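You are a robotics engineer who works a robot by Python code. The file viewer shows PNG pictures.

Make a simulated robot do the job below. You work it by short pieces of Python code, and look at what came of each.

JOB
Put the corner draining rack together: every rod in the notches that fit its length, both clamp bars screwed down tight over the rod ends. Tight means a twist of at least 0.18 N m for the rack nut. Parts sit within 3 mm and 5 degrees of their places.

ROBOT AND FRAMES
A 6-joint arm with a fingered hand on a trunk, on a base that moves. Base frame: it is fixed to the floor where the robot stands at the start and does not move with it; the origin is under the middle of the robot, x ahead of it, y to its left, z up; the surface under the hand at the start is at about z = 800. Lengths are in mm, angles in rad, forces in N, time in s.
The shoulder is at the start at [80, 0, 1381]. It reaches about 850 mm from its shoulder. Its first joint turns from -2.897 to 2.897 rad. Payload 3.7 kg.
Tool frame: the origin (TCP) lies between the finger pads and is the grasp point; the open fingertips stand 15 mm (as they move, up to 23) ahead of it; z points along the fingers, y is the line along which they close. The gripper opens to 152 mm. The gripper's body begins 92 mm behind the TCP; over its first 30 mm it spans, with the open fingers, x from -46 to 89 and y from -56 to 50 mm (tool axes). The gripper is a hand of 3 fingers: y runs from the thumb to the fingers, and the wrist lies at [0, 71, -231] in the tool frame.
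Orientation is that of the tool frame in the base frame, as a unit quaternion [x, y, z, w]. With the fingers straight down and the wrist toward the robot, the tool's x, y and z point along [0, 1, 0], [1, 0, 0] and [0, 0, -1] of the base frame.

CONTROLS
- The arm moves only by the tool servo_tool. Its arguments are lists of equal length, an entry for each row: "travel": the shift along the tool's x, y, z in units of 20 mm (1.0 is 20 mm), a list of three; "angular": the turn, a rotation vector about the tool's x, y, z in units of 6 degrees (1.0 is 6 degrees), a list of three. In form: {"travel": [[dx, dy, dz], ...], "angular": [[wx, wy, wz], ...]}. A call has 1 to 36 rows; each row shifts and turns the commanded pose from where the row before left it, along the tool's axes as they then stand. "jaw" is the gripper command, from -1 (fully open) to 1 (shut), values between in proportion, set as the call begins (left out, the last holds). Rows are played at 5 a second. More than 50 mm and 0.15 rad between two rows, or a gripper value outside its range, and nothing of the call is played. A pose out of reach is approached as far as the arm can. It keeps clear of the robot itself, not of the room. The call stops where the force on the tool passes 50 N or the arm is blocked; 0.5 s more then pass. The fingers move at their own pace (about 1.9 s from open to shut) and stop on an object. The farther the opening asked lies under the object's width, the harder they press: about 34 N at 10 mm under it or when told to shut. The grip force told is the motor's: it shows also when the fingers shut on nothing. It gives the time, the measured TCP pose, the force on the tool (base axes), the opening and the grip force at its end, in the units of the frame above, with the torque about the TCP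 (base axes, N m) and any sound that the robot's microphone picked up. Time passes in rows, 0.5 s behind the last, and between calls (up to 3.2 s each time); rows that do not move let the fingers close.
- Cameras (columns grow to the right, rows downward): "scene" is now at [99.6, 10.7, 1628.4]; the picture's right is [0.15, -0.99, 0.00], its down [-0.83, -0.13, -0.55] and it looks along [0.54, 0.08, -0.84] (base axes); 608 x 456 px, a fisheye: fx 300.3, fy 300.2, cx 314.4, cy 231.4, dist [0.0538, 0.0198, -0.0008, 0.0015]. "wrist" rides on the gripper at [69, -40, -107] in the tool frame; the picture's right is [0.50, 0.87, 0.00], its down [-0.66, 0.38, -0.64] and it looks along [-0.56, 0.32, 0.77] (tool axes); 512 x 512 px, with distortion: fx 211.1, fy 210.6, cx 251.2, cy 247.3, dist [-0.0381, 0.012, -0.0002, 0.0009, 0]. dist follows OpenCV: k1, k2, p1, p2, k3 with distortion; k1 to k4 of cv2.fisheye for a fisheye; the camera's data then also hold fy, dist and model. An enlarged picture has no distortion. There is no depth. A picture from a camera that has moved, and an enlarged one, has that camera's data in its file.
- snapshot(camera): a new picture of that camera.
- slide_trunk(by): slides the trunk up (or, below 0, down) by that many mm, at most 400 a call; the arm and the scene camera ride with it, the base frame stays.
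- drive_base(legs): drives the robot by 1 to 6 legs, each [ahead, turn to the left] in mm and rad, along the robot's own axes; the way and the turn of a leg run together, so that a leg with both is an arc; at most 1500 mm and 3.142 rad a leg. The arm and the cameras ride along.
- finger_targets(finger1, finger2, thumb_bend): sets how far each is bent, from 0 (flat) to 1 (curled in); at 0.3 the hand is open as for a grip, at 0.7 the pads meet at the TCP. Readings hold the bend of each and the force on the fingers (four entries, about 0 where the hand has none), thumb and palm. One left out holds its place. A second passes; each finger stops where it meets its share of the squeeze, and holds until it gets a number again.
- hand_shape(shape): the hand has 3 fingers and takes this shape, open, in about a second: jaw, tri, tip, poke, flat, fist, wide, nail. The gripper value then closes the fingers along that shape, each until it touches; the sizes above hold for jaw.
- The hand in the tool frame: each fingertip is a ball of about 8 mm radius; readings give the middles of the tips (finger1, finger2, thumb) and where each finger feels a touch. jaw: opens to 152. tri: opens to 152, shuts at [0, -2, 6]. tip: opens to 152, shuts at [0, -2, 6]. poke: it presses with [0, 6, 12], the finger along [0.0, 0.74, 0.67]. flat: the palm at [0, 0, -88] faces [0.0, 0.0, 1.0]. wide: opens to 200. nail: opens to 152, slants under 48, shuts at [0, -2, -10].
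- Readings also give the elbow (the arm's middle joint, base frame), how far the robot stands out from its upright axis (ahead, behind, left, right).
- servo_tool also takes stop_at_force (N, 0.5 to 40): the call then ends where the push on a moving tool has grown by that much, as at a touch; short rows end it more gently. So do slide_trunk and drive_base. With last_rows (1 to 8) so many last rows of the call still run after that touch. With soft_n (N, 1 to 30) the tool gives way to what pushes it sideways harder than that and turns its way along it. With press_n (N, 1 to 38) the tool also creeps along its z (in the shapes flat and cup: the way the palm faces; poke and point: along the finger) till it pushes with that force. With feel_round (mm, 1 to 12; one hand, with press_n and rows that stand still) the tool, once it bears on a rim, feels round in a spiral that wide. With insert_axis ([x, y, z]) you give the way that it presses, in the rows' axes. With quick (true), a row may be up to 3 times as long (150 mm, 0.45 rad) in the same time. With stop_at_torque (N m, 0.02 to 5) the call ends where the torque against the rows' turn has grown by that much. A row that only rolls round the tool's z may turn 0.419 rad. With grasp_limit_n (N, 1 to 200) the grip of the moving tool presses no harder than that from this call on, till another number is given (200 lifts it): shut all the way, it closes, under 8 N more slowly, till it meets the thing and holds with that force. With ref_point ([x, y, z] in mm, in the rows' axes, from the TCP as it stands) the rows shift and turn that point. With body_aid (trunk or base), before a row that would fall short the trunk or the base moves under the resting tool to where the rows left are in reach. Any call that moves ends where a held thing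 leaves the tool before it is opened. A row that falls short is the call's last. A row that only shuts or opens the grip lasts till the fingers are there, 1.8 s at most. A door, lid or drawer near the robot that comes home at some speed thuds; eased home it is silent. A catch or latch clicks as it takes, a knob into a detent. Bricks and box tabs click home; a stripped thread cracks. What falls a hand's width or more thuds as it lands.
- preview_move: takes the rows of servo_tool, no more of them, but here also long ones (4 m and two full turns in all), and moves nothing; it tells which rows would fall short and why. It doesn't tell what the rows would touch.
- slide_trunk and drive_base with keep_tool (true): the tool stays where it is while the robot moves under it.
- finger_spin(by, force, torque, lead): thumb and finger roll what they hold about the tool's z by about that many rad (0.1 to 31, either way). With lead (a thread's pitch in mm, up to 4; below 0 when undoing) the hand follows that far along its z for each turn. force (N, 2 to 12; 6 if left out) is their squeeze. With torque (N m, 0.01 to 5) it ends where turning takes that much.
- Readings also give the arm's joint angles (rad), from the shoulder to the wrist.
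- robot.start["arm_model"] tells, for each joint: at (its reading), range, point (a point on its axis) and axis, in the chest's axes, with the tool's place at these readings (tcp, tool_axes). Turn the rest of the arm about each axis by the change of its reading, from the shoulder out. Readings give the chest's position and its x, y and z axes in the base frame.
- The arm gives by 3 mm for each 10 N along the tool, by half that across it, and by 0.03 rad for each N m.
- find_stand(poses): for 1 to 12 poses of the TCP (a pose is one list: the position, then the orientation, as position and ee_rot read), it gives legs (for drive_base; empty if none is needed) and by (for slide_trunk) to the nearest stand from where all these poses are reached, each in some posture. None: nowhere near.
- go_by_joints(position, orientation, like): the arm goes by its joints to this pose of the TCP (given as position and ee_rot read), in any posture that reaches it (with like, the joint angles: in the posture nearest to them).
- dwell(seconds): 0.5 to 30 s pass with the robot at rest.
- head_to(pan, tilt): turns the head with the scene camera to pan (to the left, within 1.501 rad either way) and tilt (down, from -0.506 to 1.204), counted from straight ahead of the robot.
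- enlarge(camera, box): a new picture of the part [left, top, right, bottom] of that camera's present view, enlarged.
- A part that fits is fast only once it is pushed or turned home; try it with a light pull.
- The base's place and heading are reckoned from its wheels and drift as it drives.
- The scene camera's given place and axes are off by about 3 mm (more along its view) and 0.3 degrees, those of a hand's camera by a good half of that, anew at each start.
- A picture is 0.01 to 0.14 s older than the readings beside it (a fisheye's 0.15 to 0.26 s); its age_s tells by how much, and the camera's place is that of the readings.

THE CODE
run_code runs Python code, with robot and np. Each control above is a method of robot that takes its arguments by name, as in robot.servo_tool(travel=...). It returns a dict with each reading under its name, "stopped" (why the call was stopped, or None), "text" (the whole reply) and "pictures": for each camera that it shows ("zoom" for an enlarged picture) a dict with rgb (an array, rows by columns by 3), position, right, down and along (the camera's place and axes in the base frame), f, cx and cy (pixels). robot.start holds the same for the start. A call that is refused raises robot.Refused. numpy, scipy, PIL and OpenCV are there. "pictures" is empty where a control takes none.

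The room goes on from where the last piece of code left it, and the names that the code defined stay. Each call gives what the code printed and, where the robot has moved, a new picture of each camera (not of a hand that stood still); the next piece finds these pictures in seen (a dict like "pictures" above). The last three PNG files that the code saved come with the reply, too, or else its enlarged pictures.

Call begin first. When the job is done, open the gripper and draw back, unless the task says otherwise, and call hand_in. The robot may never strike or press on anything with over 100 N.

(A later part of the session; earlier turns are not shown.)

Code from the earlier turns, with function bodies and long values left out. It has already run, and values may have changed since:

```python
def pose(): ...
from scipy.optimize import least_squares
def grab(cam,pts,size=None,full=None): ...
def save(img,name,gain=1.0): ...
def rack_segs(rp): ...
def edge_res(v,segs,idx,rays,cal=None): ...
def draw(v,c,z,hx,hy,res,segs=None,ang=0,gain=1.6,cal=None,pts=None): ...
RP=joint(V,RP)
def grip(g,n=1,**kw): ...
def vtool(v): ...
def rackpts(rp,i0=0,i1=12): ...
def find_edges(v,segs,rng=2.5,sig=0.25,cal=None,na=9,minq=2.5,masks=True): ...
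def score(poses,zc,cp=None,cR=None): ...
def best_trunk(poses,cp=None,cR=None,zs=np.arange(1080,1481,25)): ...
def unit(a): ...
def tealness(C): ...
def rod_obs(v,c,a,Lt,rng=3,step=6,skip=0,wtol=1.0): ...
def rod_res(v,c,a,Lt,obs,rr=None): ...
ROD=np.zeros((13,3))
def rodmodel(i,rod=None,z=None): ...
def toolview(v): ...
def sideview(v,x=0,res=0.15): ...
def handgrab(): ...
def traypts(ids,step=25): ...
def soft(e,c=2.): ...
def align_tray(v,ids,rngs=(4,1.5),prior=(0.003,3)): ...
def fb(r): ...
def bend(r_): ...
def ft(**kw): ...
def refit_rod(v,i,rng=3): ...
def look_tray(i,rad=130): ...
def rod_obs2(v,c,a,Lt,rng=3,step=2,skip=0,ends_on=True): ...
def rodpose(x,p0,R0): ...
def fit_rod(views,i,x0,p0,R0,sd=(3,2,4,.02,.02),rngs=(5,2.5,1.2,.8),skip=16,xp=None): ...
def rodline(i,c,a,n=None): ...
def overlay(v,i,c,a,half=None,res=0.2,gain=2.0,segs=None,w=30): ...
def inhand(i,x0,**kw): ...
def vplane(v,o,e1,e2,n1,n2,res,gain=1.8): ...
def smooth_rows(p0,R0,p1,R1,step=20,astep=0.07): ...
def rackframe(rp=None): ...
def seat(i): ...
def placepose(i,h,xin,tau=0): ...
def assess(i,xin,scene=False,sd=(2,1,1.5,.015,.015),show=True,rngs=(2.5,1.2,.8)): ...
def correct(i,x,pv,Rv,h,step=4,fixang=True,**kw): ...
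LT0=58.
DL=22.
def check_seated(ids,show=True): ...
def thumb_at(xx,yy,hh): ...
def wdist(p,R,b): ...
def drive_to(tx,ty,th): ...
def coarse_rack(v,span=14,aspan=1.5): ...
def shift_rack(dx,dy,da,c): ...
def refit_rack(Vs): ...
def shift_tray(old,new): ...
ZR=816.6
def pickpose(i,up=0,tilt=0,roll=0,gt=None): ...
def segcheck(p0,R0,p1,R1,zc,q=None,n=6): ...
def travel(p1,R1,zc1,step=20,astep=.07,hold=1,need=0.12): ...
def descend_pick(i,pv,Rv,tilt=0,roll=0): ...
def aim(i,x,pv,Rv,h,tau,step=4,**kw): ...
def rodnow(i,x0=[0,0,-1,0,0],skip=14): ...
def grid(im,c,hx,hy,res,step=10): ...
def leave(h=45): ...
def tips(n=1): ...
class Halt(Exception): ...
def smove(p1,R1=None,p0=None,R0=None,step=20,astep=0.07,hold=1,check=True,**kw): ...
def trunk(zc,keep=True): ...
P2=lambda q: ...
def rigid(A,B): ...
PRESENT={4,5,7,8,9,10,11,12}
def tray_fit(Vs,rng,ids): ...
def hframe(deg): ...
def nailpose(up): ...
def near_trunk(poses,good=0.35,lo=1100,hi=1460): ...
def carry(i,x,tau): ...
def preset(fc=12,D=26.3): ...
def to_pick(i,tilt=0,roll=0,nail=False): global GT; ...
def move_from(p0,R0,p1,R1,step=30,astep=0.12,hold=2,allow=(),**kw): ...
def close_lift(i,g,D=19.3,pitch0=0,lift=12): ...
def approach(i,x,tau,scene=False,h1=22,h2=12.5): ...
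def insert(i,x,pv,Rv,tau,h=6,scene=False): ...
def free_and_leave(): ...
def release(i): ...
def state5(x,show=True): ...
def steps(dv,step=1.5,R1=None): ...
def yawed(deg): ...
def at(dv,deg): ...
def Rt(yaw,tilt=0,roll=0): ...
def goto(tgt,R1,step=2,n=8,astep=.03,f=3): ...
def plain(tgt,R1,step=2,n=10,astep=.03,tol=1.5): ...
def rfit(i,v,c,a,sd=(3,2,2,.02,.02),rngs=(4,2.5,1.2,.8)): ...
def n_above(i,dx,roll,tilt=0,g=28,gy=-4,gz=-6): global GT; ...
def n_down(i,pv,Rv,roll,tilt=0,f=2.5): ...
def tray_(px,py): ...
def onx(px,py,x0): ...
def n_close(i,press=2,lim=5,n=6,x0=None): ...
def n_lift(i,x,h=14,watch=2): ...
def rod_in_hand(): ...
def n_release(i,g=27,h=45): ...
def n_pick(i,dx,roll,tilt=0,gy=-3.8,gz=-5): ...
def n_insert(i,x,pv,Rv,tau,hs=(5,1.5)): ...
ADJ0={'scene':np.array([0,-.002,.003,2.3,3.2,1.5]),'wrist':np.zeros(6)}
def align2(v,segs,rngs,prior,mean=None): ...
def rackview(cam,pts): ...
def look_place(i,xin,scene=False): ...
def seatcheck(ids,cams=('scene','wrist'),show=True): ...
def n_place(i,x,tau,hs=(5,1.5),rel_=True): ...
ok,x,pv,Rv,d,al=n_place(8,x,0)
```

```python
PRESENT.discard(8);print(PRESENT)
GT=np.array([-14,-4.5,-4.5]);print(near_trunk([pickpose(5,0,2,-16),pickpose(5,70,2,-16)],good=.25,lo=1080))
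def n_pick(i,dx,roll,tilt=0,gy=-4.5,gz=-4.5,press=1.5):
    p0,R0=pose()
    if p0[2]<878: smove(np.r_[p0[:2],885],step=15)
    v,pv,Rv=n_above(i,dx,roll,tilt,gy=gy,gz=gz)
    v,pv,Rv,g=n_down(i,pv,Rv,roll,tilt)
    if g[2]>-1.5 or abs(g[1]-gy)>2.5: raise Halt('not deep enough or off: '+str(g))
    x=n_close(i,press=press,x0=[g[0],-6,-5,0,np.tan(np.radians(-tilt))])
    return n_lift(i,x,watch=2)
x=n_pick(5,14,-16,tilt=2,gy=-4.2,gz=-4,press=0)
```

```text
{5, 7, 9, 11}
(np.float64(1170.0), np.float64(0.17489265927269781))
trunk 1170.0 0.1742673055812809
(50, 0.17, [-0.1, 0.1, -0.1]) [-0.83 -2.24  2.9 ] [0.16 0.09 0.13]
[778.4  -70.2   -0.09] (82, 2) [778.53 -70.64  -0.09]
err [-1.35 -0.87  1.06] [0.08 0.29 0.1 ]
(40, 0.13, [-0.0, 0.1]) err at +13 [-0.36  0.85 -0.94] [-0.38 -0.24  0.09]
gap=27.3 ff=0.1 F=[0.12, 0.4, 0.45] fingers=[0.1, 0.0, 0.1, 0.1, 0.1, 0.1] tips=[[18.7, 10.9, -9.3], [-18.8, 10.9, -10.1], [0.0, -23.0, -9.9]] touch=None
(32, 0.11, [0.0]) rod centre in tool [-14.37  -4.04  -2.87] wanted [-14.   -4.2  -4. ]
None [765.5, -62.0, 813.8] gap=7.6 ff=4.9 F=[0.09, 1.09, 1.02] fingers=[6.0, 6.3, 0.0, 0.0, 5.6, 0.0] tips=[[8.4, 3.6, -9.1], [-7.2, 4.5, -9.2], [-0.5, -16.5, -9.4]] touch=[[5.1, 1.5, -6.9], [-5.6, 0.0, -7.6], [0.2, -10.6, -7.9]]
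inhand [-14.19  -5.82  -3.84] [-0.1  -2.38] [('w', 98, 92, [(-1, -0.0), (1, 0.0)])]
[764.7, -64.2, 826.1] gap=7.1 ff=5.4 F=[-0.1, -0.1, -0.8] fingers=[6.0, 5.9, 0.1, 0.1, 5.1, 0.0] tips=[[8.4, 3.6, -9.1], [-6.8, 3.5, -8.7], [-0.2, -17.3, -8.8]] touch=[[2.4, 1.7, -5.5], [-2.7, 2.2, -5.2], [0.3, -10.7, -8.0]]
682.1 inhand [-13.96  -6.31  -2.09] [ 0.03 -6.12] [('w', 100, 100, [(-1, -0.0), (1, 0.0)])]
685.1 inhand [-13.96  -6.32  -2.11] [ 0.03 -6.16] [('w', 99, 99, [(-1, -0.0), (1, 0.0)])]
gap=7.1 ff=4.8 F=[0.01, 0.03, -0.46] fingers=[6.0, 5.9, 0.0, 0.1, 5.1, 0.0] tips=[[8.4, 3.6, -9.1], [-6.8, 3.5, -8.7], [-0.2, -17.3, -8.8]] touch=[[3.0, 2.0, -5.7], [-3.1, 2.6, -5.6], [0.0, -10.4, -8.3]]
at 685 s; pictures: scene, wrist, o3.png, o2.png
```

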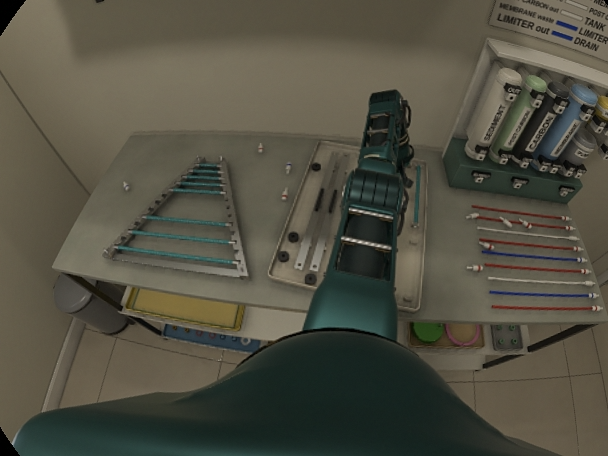

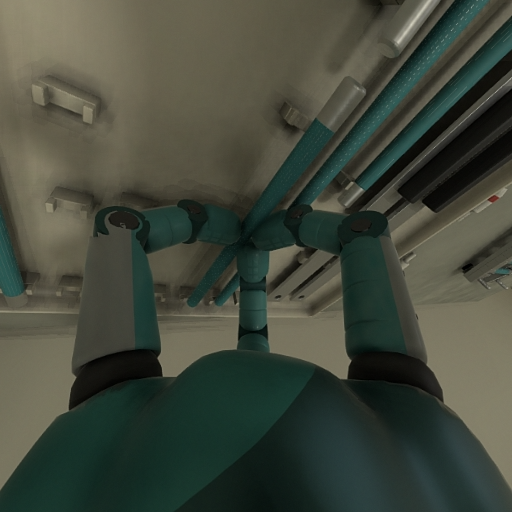

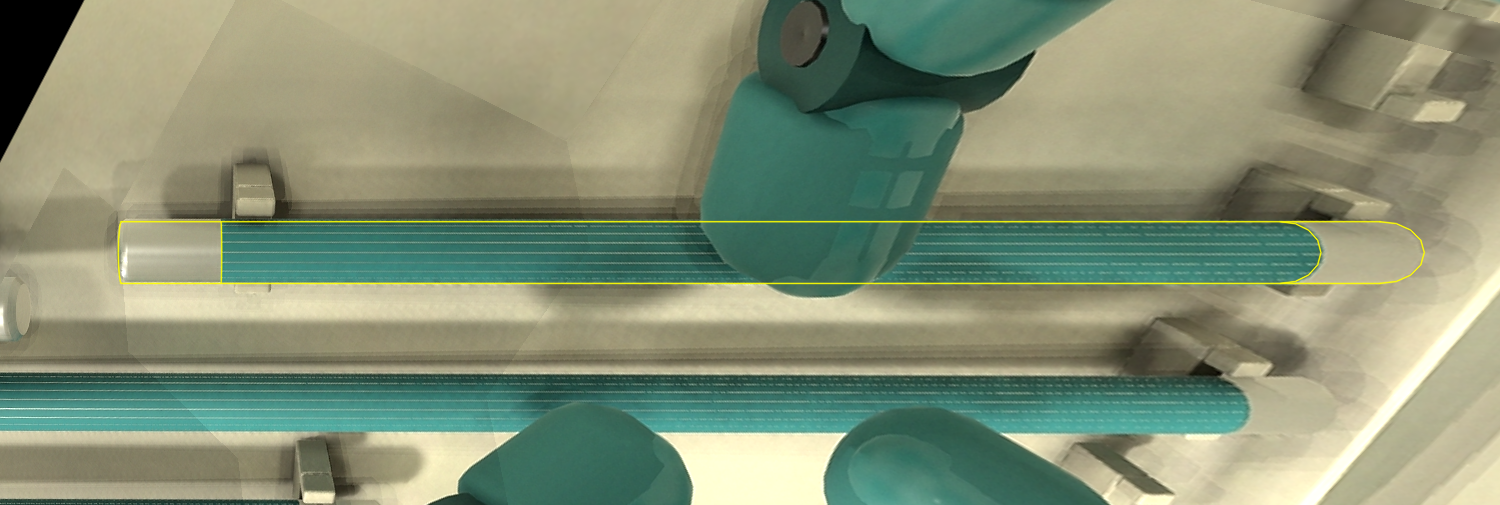

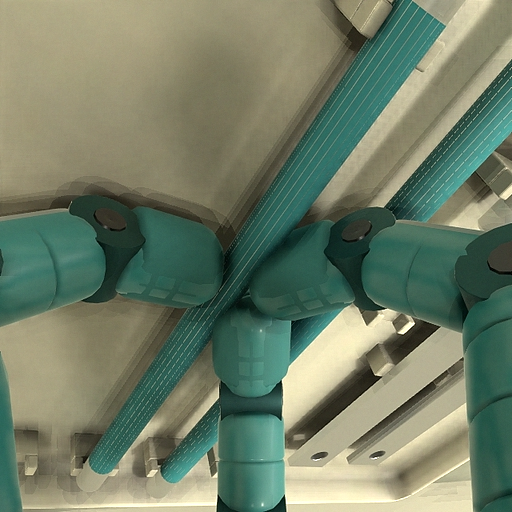

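```python
ok,x,pv,Rv,d,al=n_place(5,x,12,hs=(6,3))
```

```text
up [766.3, -63.1, 890.0] gap=7.1 ff=5.3 F=[-0.5, -0.2, -0.6] fingers=[5.9, 6.0, 0.0, 0.1, 5.1, 0.1] tips=[[8.4, 3.6, -9.1], [-6.8, 3.5, -8.7], [-0.2, -17.3, -8.8]] touch=[[3.3, 2.9, -6.1], [-2.3, 2.5, -4.6], [0.0, -11.2, -7.6]]
   held? [-13.83  -6.62  -2.84] [-0.08 -6.77] [('w', 99, 99, [(-1, 0.0), (1, -0.0)])]
trunk 1167.1 0.5682479408701613
t=694.1 pos=[633.4, 404.9, 887.5] q=[0.722, -0.684, 0.068, -0.074] F=[0.3, -0.1, 0.3] T=[0.0, 0.0, 0.01] gap=7.0 ff=5.2 stop=None gap=7.0 ff=5.2 F=[0.3, -0.1, 0.3] fingers=[5.7, 6.5, 0.0, 0.0, 5.1, 0.0] tips=[[8.4, 3.6, -9.1], [-6.8, 3.5, -8.7], [-0.2, -17.3, -8.8]] touch=[[2.9, 1.7, -5.8], [-3.1, 1.2, -3.6], [0.3, -12.2, -7.9]]
inhand [-13.96  -6.42  -1.87] [-0.   -7.21] [0.12 0.21 0.61] [('w', 92, 92, [(-1, 0.01), (1, -0.0)])]
q [(49, 0.068, [0.8, -0.8, -0.2]), (82, 0.083, [2.7, 3.0, 0.8])] inhand [-13.9   -6.45  -1.93] [ 0.04 -7.38] sd [0.07 0.04 0.08] [('w', 93, 93, [(-1, 0.0), (1, 0.0)]), ('s', 21, 17, [(1, -0.02)])]
  rod vs seat: along 0.30 toward robot 1.06 height 20.84 | right end: near 1.68 h 21.26 | left end: near 0.45 h 20.42
q [(43, 0.064, [0.3, -0.7, -0.7]), (76, 0.094, [2.1, 3.9, 1.2])] inhand [-13.96  -6.28  -1.46] [ 0.11 -7.08] sd [0.07 0.04 0.08] [('w', 93, 93, [(-1, -0.0), (1, -0.05)]), ('s', 36, 33, [(1, 0.18)])]
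  rod vs seat: along -0.55 toward robot 0.49 height 12.54 | right end: near 0.27 h 11.86 | left end: near 0.70 h 13.23
gap=7.0 ff=4.9 F=[-0.19, -0.48, -0.34] fingers=[5.7, 6.6, 0.0, 0.1, 5.0, 0.0] tips=[[8.4, 3.6, -9.1], [-6.8, 3.5, -8.7], [-0.2, -17.3, -8.8]] touch=[[3.3, 1.8, -6.7], [-3.3, 0.9, -3.5], [0.2, -12.6, -7.5]]
q [(48, 0.066, [-1.0, -1.2, 0.0]), (80, 0.072, [2.5, 3.5, 0.9])] inhand [-13.95  -6.3   -1.48] [ 0.09 -7.12] sd [0.07 0.04 0.08] [('w', 95, 95, [(-1, -0.02), (1, -0.05)]), ('s', 36, 33, [(1, 0.19)])]
  rod vs seat: along 0.04 toward robot -0.07 height 5.96 | right end: near -0.36 h 6.15 | left end: near 0.22 h 5.78
gap=7.0 ff=5.4 F=[0.44, 0.24, -0.4] fingers=[5.8, 6.5, 0.1, 0.0, 5.0, 0.0] tips=[[8.4, 3.6, -9.1], [-6.8, 3.5, -8.7], [-0.2, -17.3, -8.8]] touch=[[2.7, 2.2, -5.6], [-3.3, 0.9, -4.3], [-0.2, -12.0, -8.0]]
q [(17, 0.029, [-0.3, 0.7, -0.6]), (72, 0.082, [2.5, 3.2, 0.7])] inhand [-13.99  -6.32  -1.52] [ 0.09 -7.16] sd [0.08 0.04 0.08] [('w', 94, 93, [(-1, 0.0), (1, -0.02)]), ('s', 34, 31, [(1, 2.28)])]
  rod vs seat: along -1.81 toward robot -0.44 height 3.73 | right end: near -0.73 h 4.06 | left end: near -0.15 h 3.39
ok False
at 700 s; pictures: scene, wrist, o3.png, o1.png
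```

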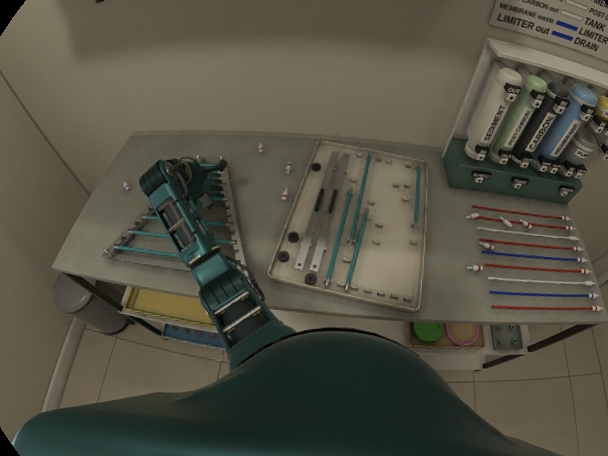

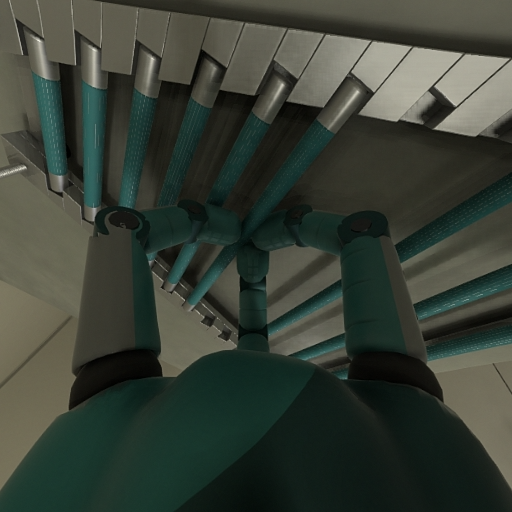

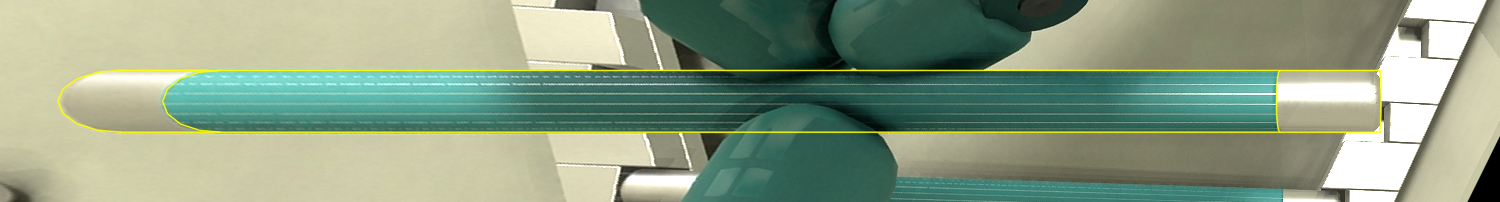

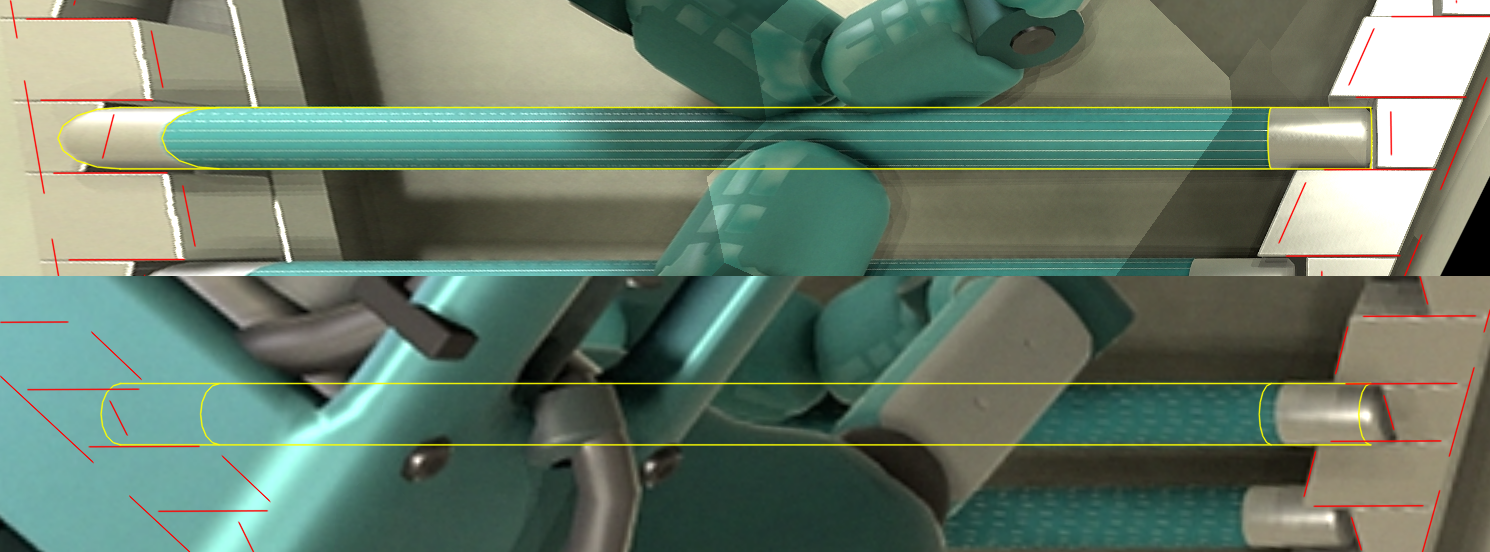

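```python
def rackview(cam,pts):
    segs,_=rack_segs(RP);v=grab(cam,pts,size=100 if cam=='scene' else 125)
    align2(v,segs,(3,1.5,1) if cam=='scene' else (2.3,1.3,.8),(0.004,2.5) if cam=='scene' else (.002,1.0));return v
r=n_release(5,h=60);vs=seatcheck([4,5])
```

```text
open gap=27.1 ff=0.1 F=[-0.23, -0.07, -0.18] fingers=[0.0, 0.1, 0.0, 0.0, 0.0, 0.0] tips=[[18.9, 11.3, -9.8], [-19.1, 10.6, -9.4], [0.5, -21.3, -10.3]] touch=None
up [625.1, 392.0, 830.3] gap=27.1 ff=0.1 F=[-0.3, 0.6, -0.6] fingers=[0.0, 0.1, 0.0, 0.0, 0.0, 0.0] tips=[[18.9, 11.3, -9.8], [-19.1, 10.6, -9.4], [0.5, -21.3, -10.3]] touch=None
[(86, 0.101, [2.8, 2.8, 0.1]), (78, 0.056, [0.6, -1.5, -1.0])]
rod 4 offset [-0.89  0.13 -0.11] end heights [0.16 0.06] [('s', 55, 44, [(1, 0.16)]), ('w', 88, 87, [(-1, 0.01), (1, -0.06)])]
rod 5 offset [ 0.5  -0.81 -0.03] end heights [ 0.09 -0.03] [('s', 69, 67, [(1, 0.13)]), ('w', 125, 122, [(-1, 0.02), (1, -0.06)])]
at 705 s; pictures: scene, wrist, o1.png
```

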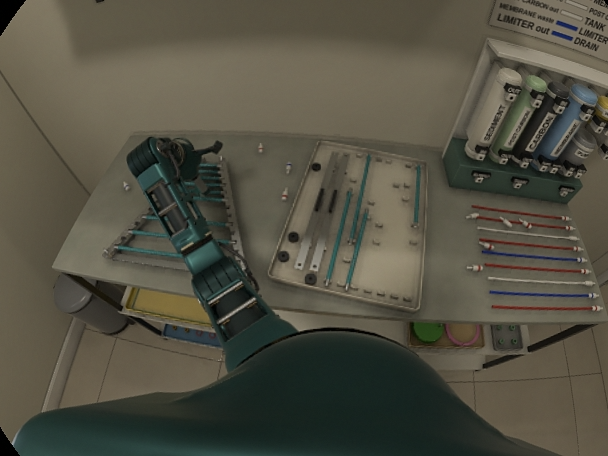

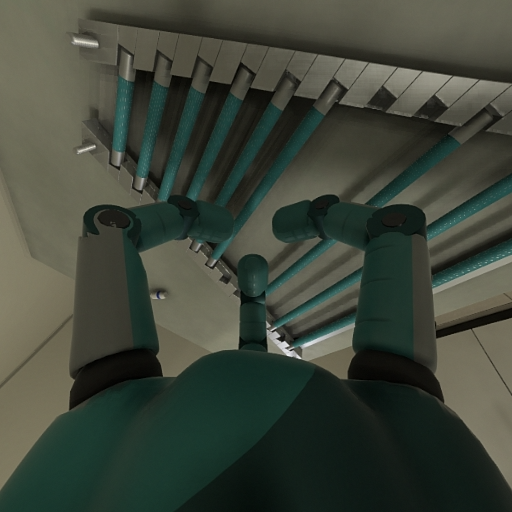

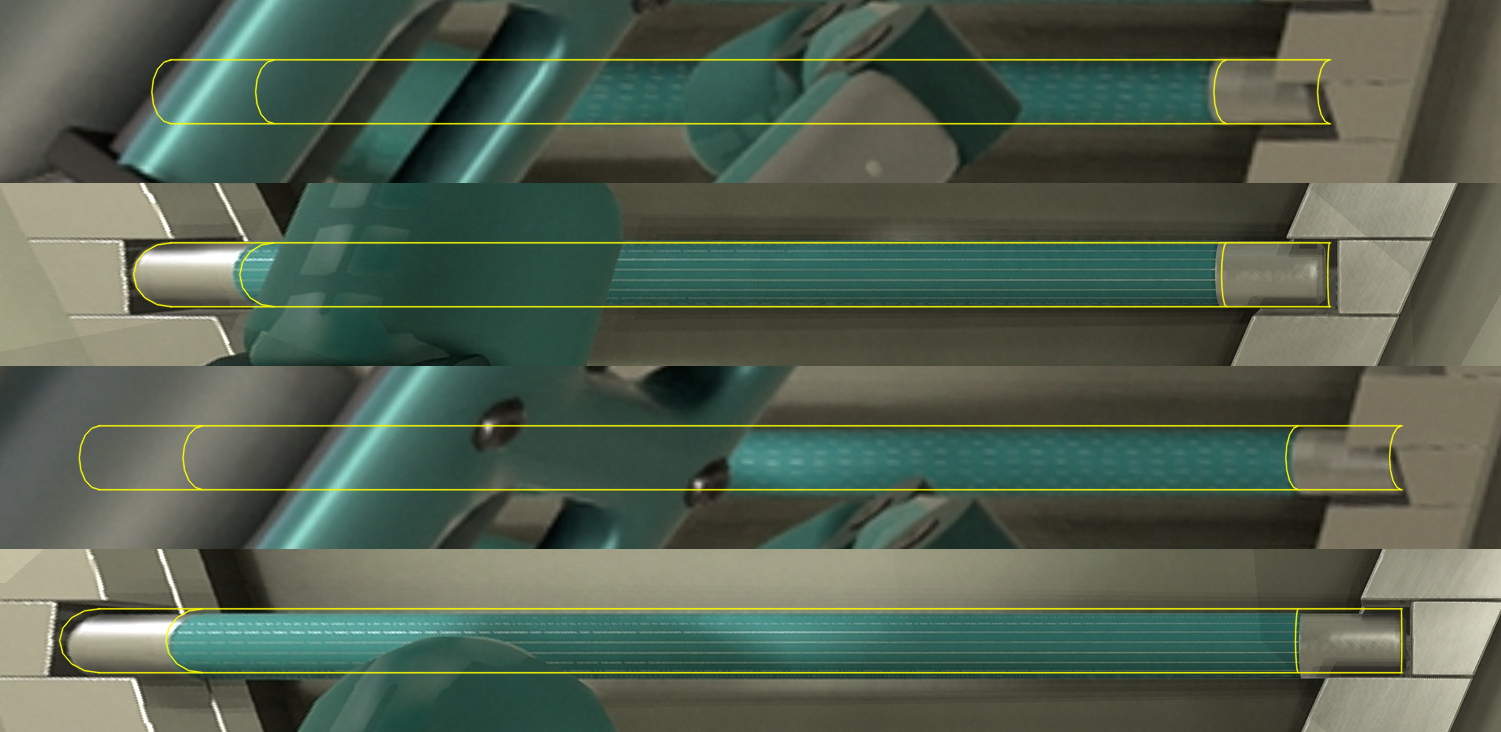

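```python
PRESENT.discard(5)
x=n_pick(11,0,-15,tilt=0,gy=-4.5,gz=-3.8,press=0)
```

```text
trunk 1290.0 0.23375643163623439
(14, 0.06, []) [ 0.17  1.99 -0.42] [ 0.01  0.   -0.  ]
[722.54 -35.58  -0.09] (144, 1) [720.75 -34.38  -0.09]
err [ 0.22 -0.53 -1.71] [-0.05  0.18  0.09]
(16, 0.02, []) err at +13 [1.66 0.09 1.  ] [-0.04  0.09  0.08]
gap=27.1 ff=0.0 F=[-0.12, -0.1, -0.05] fingers=[0.0, 0.0, 0.1, 0.0, 0.0, 0.0] tips=[[18.9, 11.3, -9.8], [-19.1, 10.6, -9.4], [0.5, -21.3, -10.3]] touch=None
(20, 0.02, []) rod centre in tool [ 0.95 -4.79 -4.93] wanted [ 0.  -4.5 -3.8]
None [721.8, -28.5, 813.4] gap=7.4 ff=4.8 F=[0.38, 0.51, 0.84] fingers=[4.2, 6.9, 0.0, 0.0, 5.5, 0.1] tips=[[7.3, 4.1, -10.0], [-6.8, 4.4, -9.0], [0.9, -18.7, -10.6]] touch=[[4.0, -0.5, -8.9], [-4.7, -0.7, -8.1], [0.5, -12.6, -9.2]]
inhand [ 0.97 -6.82 -5.88] [-0.03 -0.  ] [('w', 94, 84, [(-1, 0.0)])]
[720.6, -29.8, 826.6] gap=7.1 ff=5.1 F=[0.3, 0.6, -0.9] fingers=[0.0, 0.0, 0.0, 0.1, 4.8, 0.0] tips=[[7.3, 4.1, -10.0], [-6.2, 3.3, -9.4], [0.9, -18.7, -10.6]] touch=[None, None, [0.5, -11.9, -6.8]]
719.3 inhand [-0.3  -7.05 -3.78] [ 0.61 -0.82] [('w', 100, 100, [(-1, -0.0)])]
722.3 inhand [-1.29 -6.98 -3.54] [ 0.58 -0.9 ] [('w', 101, 100, [(-1, -0.0)])]
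gap=7.1 ff=5.3 F=[0.05, 0.02, -0.58] fingers=[0.0, 0.0, 0.1, 0.0, 4.8, 0.1] tips=[[7.3, 4.1, -10.0], [-6.2, 3.3, -9.4], [0.9, -18.7, -10.6]] touch=[None, None, [0.4, -12.3, -7.1]]
at 722 s; pictures: scene, wrist, o3.png, o2.png
```

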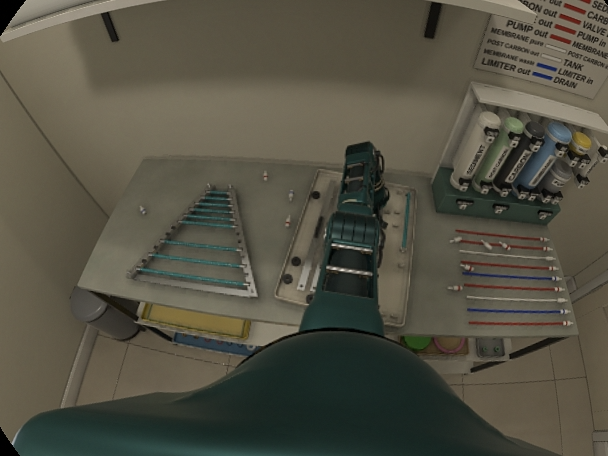

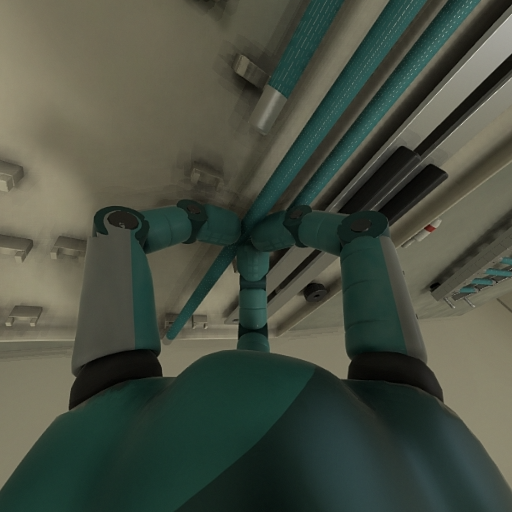

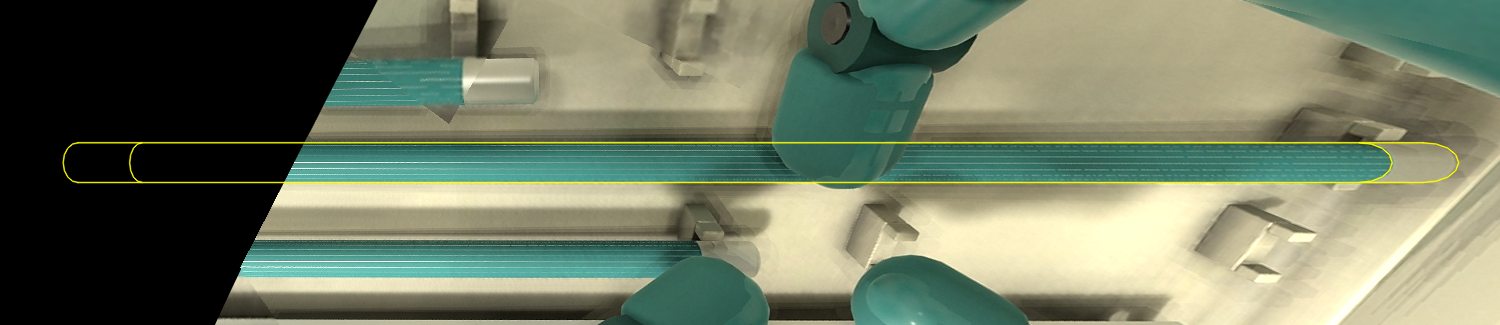

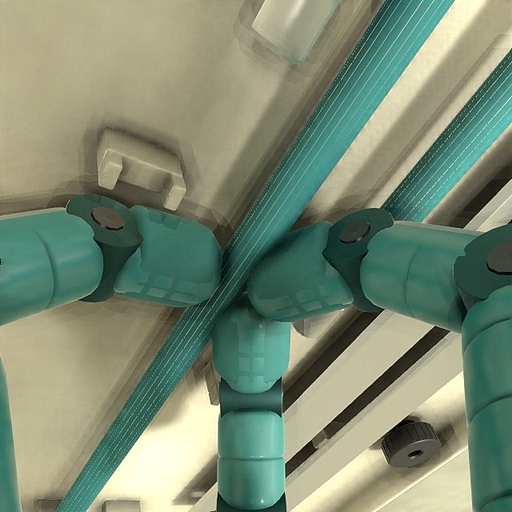

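```python
x=carry(11,x,3)
x,pv,Rv,d,al,vs=approach(11,x,3,scene=True,h2=14)
ok,x,pv,Rv,d,al=n_insert(11,x,pv,Rv,3,hs=(9,6.5));print(ok)
```

```text
up [721.6, -28.1, 889.6] gap=7.1 ff=5.1 F=[0.2, -0.1, 0.1] fingers=[0.1, 0.1, 0.0, 0.0, 4.9, 0.0] tips=[[7.3, 4.1, -10.0], [-6.2, 3.3, -9.4], [0.9, -18.7, -10.6]] touch=[None, None, [-0.1, -11.8, -6.6]]
   held? [ 0.07 -7.01 -3.64] [ 0.69 -0.73] [('w', 87, 87, [(-1, 0.0)])]
trunk 1292.9 0.44185520351541463
t=731.0 pos=[480.6, 395.1, 885.5] q=[0.727, -0.686, 0.016, -0.023] F=[-0.2, 0.5, -0.6] T=[0.02, -0.04, 0.0] gap=7.1 ff=5.1 stop=None gap=7.1 ff=5.1 F=[-0.2, 0.5, -0.6] fingers=[0.0, 0.0, 0.1, 0.1, 5.0, 0.0] tips=[[7.3, 4.1, -10.0], [-6.2, 3.3, -9.4], [0.9, -18.7, -10.6]] touch=[None, None, [0.0, -12.3, -6.8]]
inhand [ 1.67 -7.28 -4.43] [ 1.01 -0.96] [2.18 0.4  1.3 ] [('w', 81, 81, [(-1, 0.0)])]
q [(15, 0.034, [-0.6, 0.4, 0.1]), (76, 0.091, [0.6, 5.7, 1.8])] inhand [-1.55 -6.77 -2.55] [ 1.01 -0.78] sd [0.14 0.03 0.09] [('w', 102, 102, [(-1, 0.01)]), ('s', 63, 62, [(1, -0.02)])]
  rod vs seat: along -4.46 toward robot 1.01 height 20.31 | right end: near 1.13 h 19.91 | left end: near 0.90 h 20.72
q [(15, 0.045, [-0.0, 0.1, 0.6]), (76, 0.072, [1.8, 4.0, 2.6])] inhand [-1.49 -6.83 -2.74] [ 0.98 -0.82] sd [0.13 0.03 0.09] [('w', 103, 103, [(-1, 0.01)]), ('s', 64, 62, [(1, -0.01)])]
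  rod vs seat: along 0.07 toward robot -0.80 height 13.92 | right end: near -0.73 h 13.45 | left end: near -0.86 h 14.39
gap=7.1 ff=5.0 F=[0.07, -0.14, -0.81] fingers=[0.1, 0.0, 0.1, 0.0, 5.1, 0.0] tips=[[7.3, 4.1, -10.0], [-6.2, 3.3, -9.4], [0.9, -18.7, -10.6]] touch=[None, None, [0.3, -11.4, -6.6]]
q [(15, 0.087, [0.4, 0.6, 0.1]), (79, 0.076, [2.1, 4.8, 1.8])] inhand [-1.22 -6.84 -2.82] [ 1.01 -0.87] sd [0.13 0.03 0.09] [('w', 102, 102, [(-1, 0.0)]), ('s', 62, 61, [(1, -0.0)])]
  rod vs seat: along 0.59 toward robot 0.34 height 10.15 | right end: near 0.55 h 11.26 | left end: near 0.12 h 9.04
gap=7.1 ff=5.0 F=[0.12, 0.09, -0.43] fingers=[0.7, 0.0, 0.0, 0.0, 5.1, 0.0] tips=[[7.3, 4.1, -10.0], [-6.2, 3.3, -9.4], [0.9, -18.7, -10.6]] touch=[[26.8, 16.6, -6.7], None, [0.0, -12.1, -6.9]]
q [(5, 0.128, [0.6, 0.0, 0.2]), (80, 0.074, [1.8, 4.9, 1.9])] inhand [ 0.35 -6.97 -3.26] [ 1.   -0.77] sd [0.14 0.03 0.1 ] [('w', 101, 101, [(-1, -0.04)]), ('s', 62, 59, [(-1, 0.43), (1, -0.12)])]
  rod vs seat: along 0.35 toward robot 0.87 height 8.79 | right end: near 0.93 h 8.04 | left end: near 0.82 h 9.53
True
at 737 s; pictures: scene, wrist, o3.png, o1.png
```

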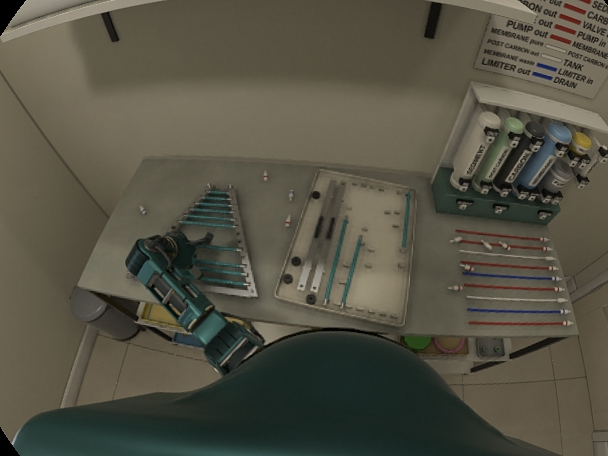

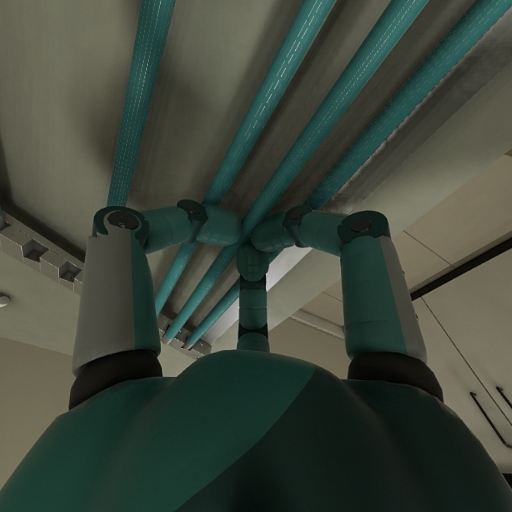

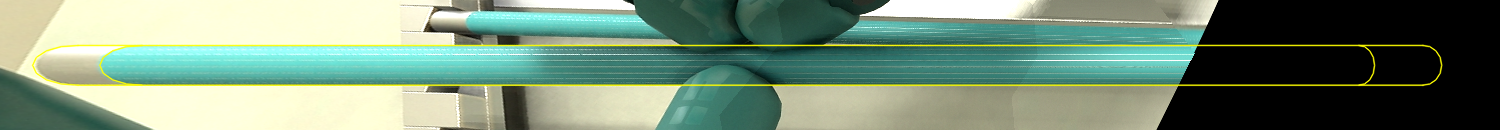

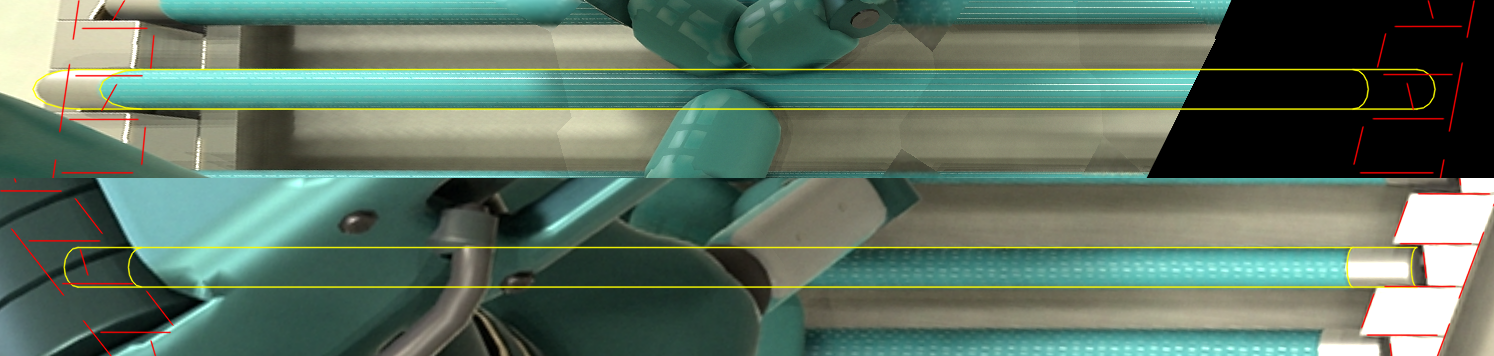

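```python
r=n_release(11,g=17,h=60);vs=seatcheck([10,11,12])
```

```text
open gap=16.5 ff=0.0 F=[0.24, -0.16, 0.42] fingers=[1.0, 0.1, 0.0, 0.0, 0.0, 0.0] tips=[[15.2, 7.7, -9.3], [-15.6, 8.7, -10.1], [0.1, -17.0, -10.4]] touch=[[23.4, 16.9, -5.3], None, None]
up [472.0, 393.1, 835.3] gap=16.6 ff=0.1 F=[0.2, -0.3, 0.4] fingers=[0.1, 0.0, 0.0, 0.1, 0.1, 0.0] tips=[[15.0, 9.1, -8.5], [-13.9, 7.7, -10.2], [0.1, -17.0, -10.4]] touch=None
[(71, 0.077, [3.4, 4.3, 3.9]), (26, 0.033, [0.1, 0.6, -0.5])]
rod 10 offset [-0.77  0.18 -0.53] end heights [0.92 0.14] [('s', 72, 70, [(-1, -1.26), (1, 0.03)]), ('w', 95, 94, [(-1, 0.03)])]
rod 11 offset [-0.18  0.12 -0.29] end heights [ 0.59 -0.01] [('s', 78, 73, [(1, -0.01)]), ('w', 107, 107, [(-1, 0.01)])]
rod 12 offset [-1.15  0.59 -0.25] end heights [ 0.57 -0.07] [('s', 76, 74, [(1, 0.01)]), ('w', 120, 101, [(-1, -0.01)])]
at 742 s; pictures: scene, wrist, o1.png
```

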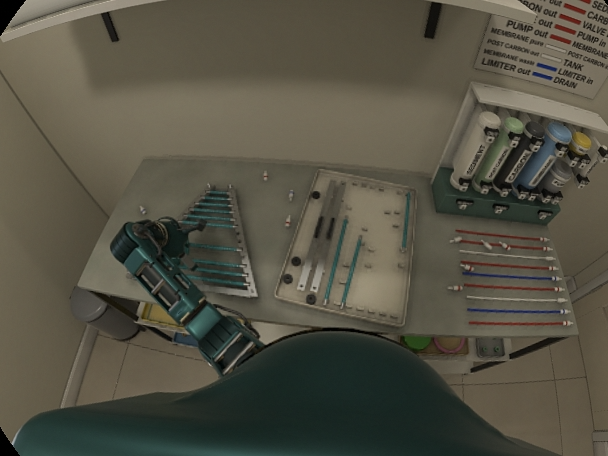

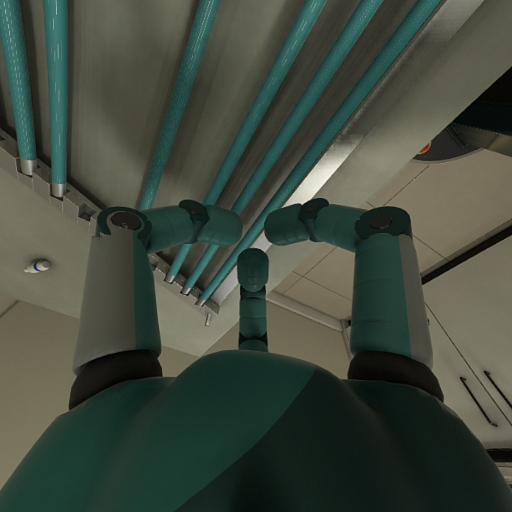

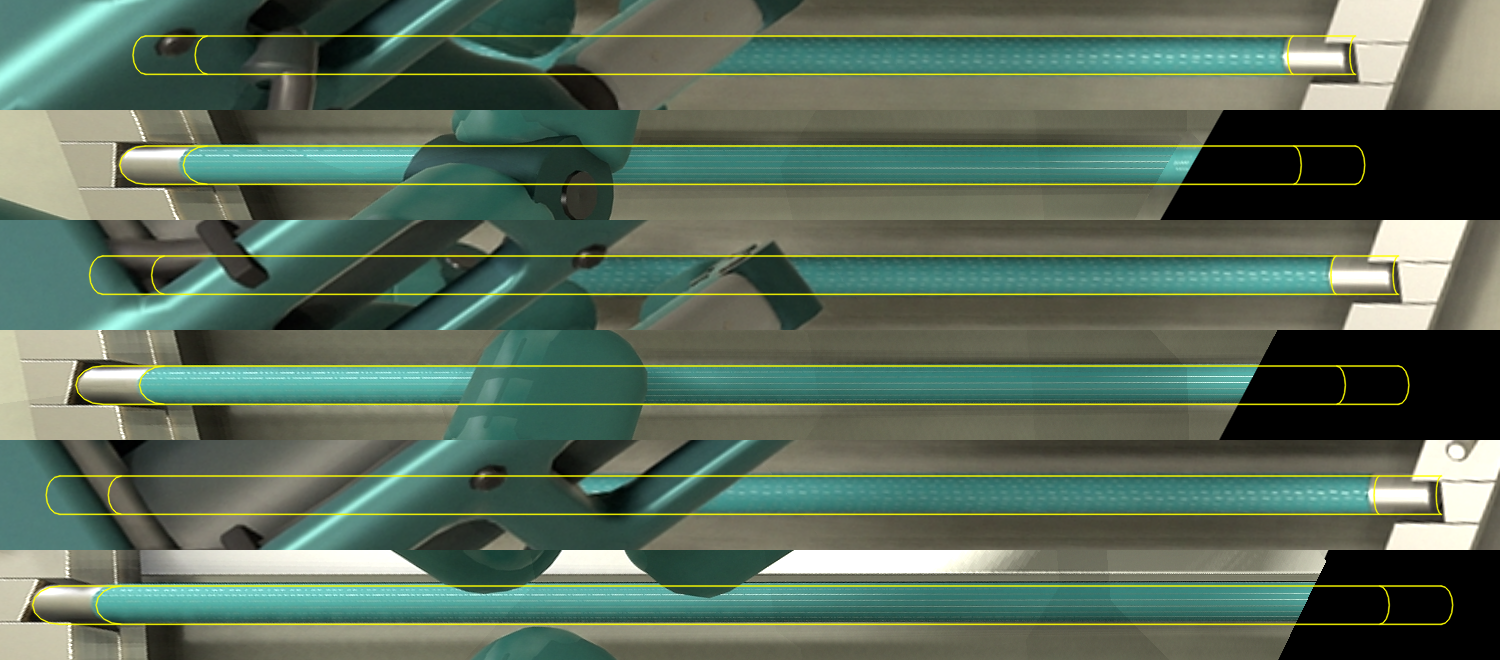

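```python
PRESENT.discard(11)
ZP={6:(815.,np.radians(4.2))}
def rodmodel(i,rod=None,z=None):
    rod=ROD if rod is None else rod;z0,pt=ZP.get(i,(ZR,0.));z=z0 if z is None else z
    return np.array([rod[i,0],rod[i,1],z]),np.array([np.cos(rod[i,2])*np.cos(pt),np.sin(rod[i,2])*np.cos(pt),np.sin(pt)])
ROD[6]=[555.5,-39,np.radians(-7.6)];PRESENT.add(6)
w6=grab('scene',traypts([6,7,9]),size=100);w6['adj']=ADJ0['scene'].copy()
p0,R0=pose()
if p0[2]<878: smove(np.r_[p0[:2],885],step=15)
v,pv,Rv=n_above(6,-9,-16,4,gy=-4.5,gz=-3)
c,a=rodmodel(6);c1,a1,info=rfit(6,v,c,a);print(c,c1,np.degrees([np.arctan2(a1[1],a1[0]),np.arcsin(a1[2])]),info)
save(draw(v,(560,-35),817,125,70,.2),'o1.png')
```

```text
trunk 1440.0 0.30987102860201277
(26, 0.06, [0.0, -0.0]) [-0.74  0.09  0.98] [ 0.   -0.02  0.  ]
[555.5  -39.    -0.13] (96, 1) [555.1  -38.3   -0.13]
err [ 0.8  -1.44 -1.39] [0.03 0.09 0.14]
[555.1 -38.3 815. ] [554.63 -38.28 814.79] [-7.72  4.55] [('w', 110, 103, [(1, -0.0)])]
at 750 s; pictures: scene, wrist, o3.png, o1.png
```

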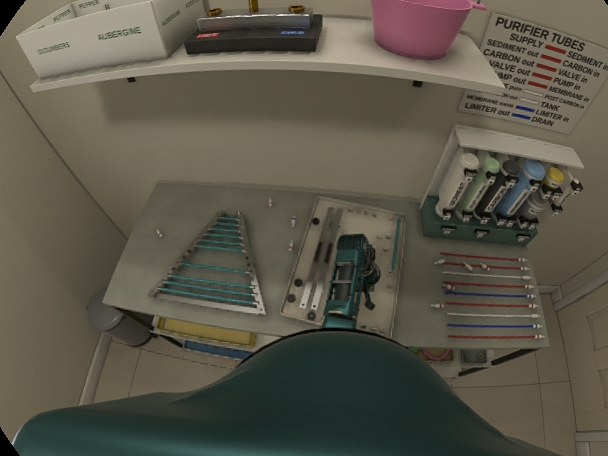

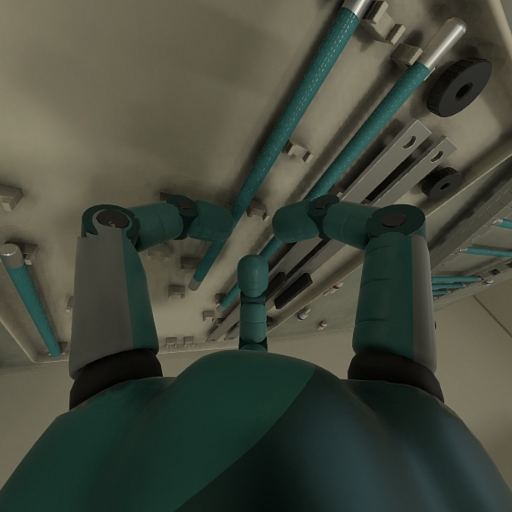

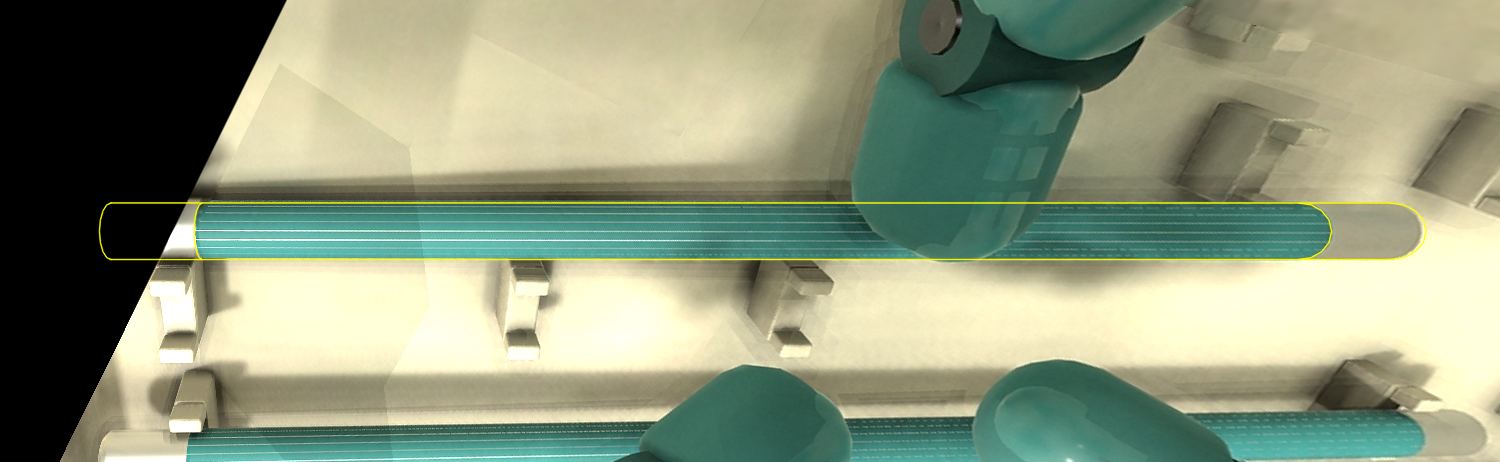

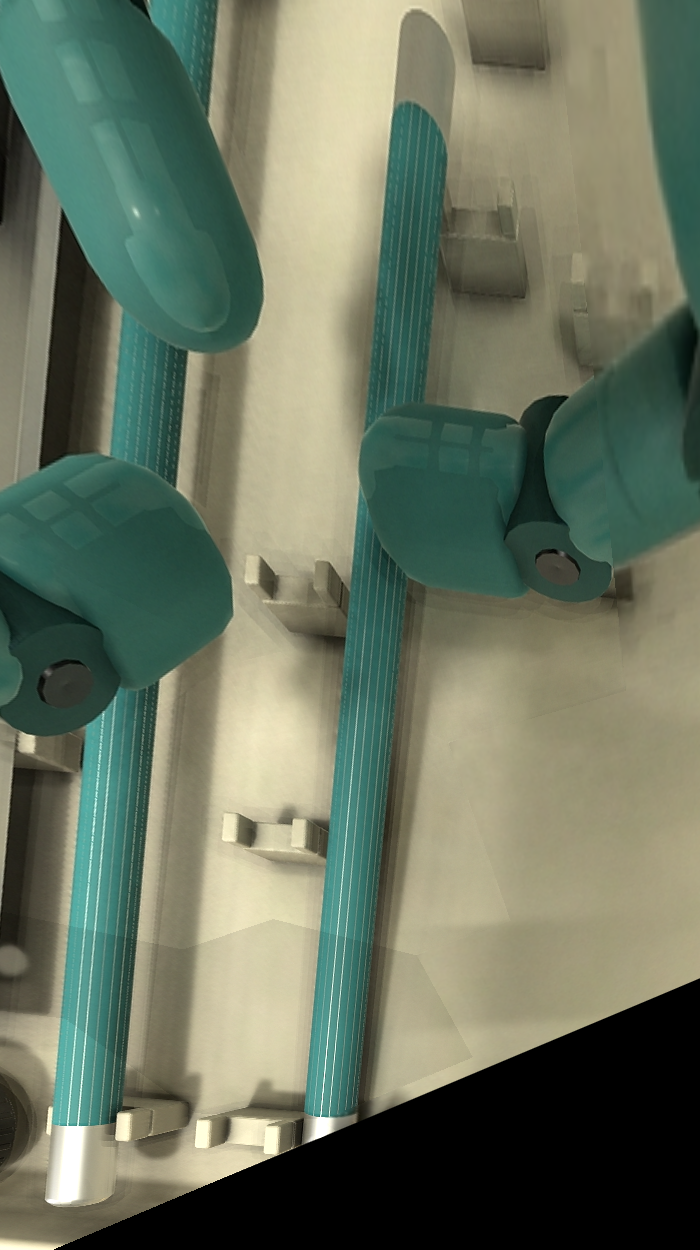

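```python
ROD[6]=[c1[0],c1[1],np.arctan2(a1[1],a1[0])];ZP[6]=(c1[2],np.arcsin(a1[2]))
grip(24,2);print(tips())
GT=np.array([-8,-4.5,-2.6])
p,R=pickpose(6,25,1,-14);move_from(pv,Rv,p,R,step=8,hold=2)
v=look_tray(6);refit_rod(v,6,2);pv,Rv=vtool(v)
v,pv,Rv,g=n_down(6,pv,Rv,-14,1,f=2)
```

```text
[[ 17.2  10.3 -10.3]
 [-17.3  10.2 -10.1]
 [  0.3 -19.7 -10.2]]
(20, 0.04, [0.0, -0.0]) err at +13 [-0.38  0.14 -0.29] [ 0.13 -0.21  0.18]
STOP stopped in row 6: the force on the tool changed by as much as was aske [549.7, -32.4, 816.1]
gap=23.9 ff=0.1 F=[0.16, 0.62, 1.34] fingers=[0.0, 1.7, 0.0, 0.0, 0.1, 0.0] tips=[[17.1, 9.3, -9.8], [-17.2, 10.4, -9.7], [0.3, -19.7, -10.2]] touch=[None, [-18.0, 5.3, -2.9], None]
(20, 0.05, [-0.0]) rod centre in tool [-5.82 -6.2  -1.76] wanted [-8.  -4.5 -2.6]
at 756 s; pictures: scene, wrist, o2.png
```

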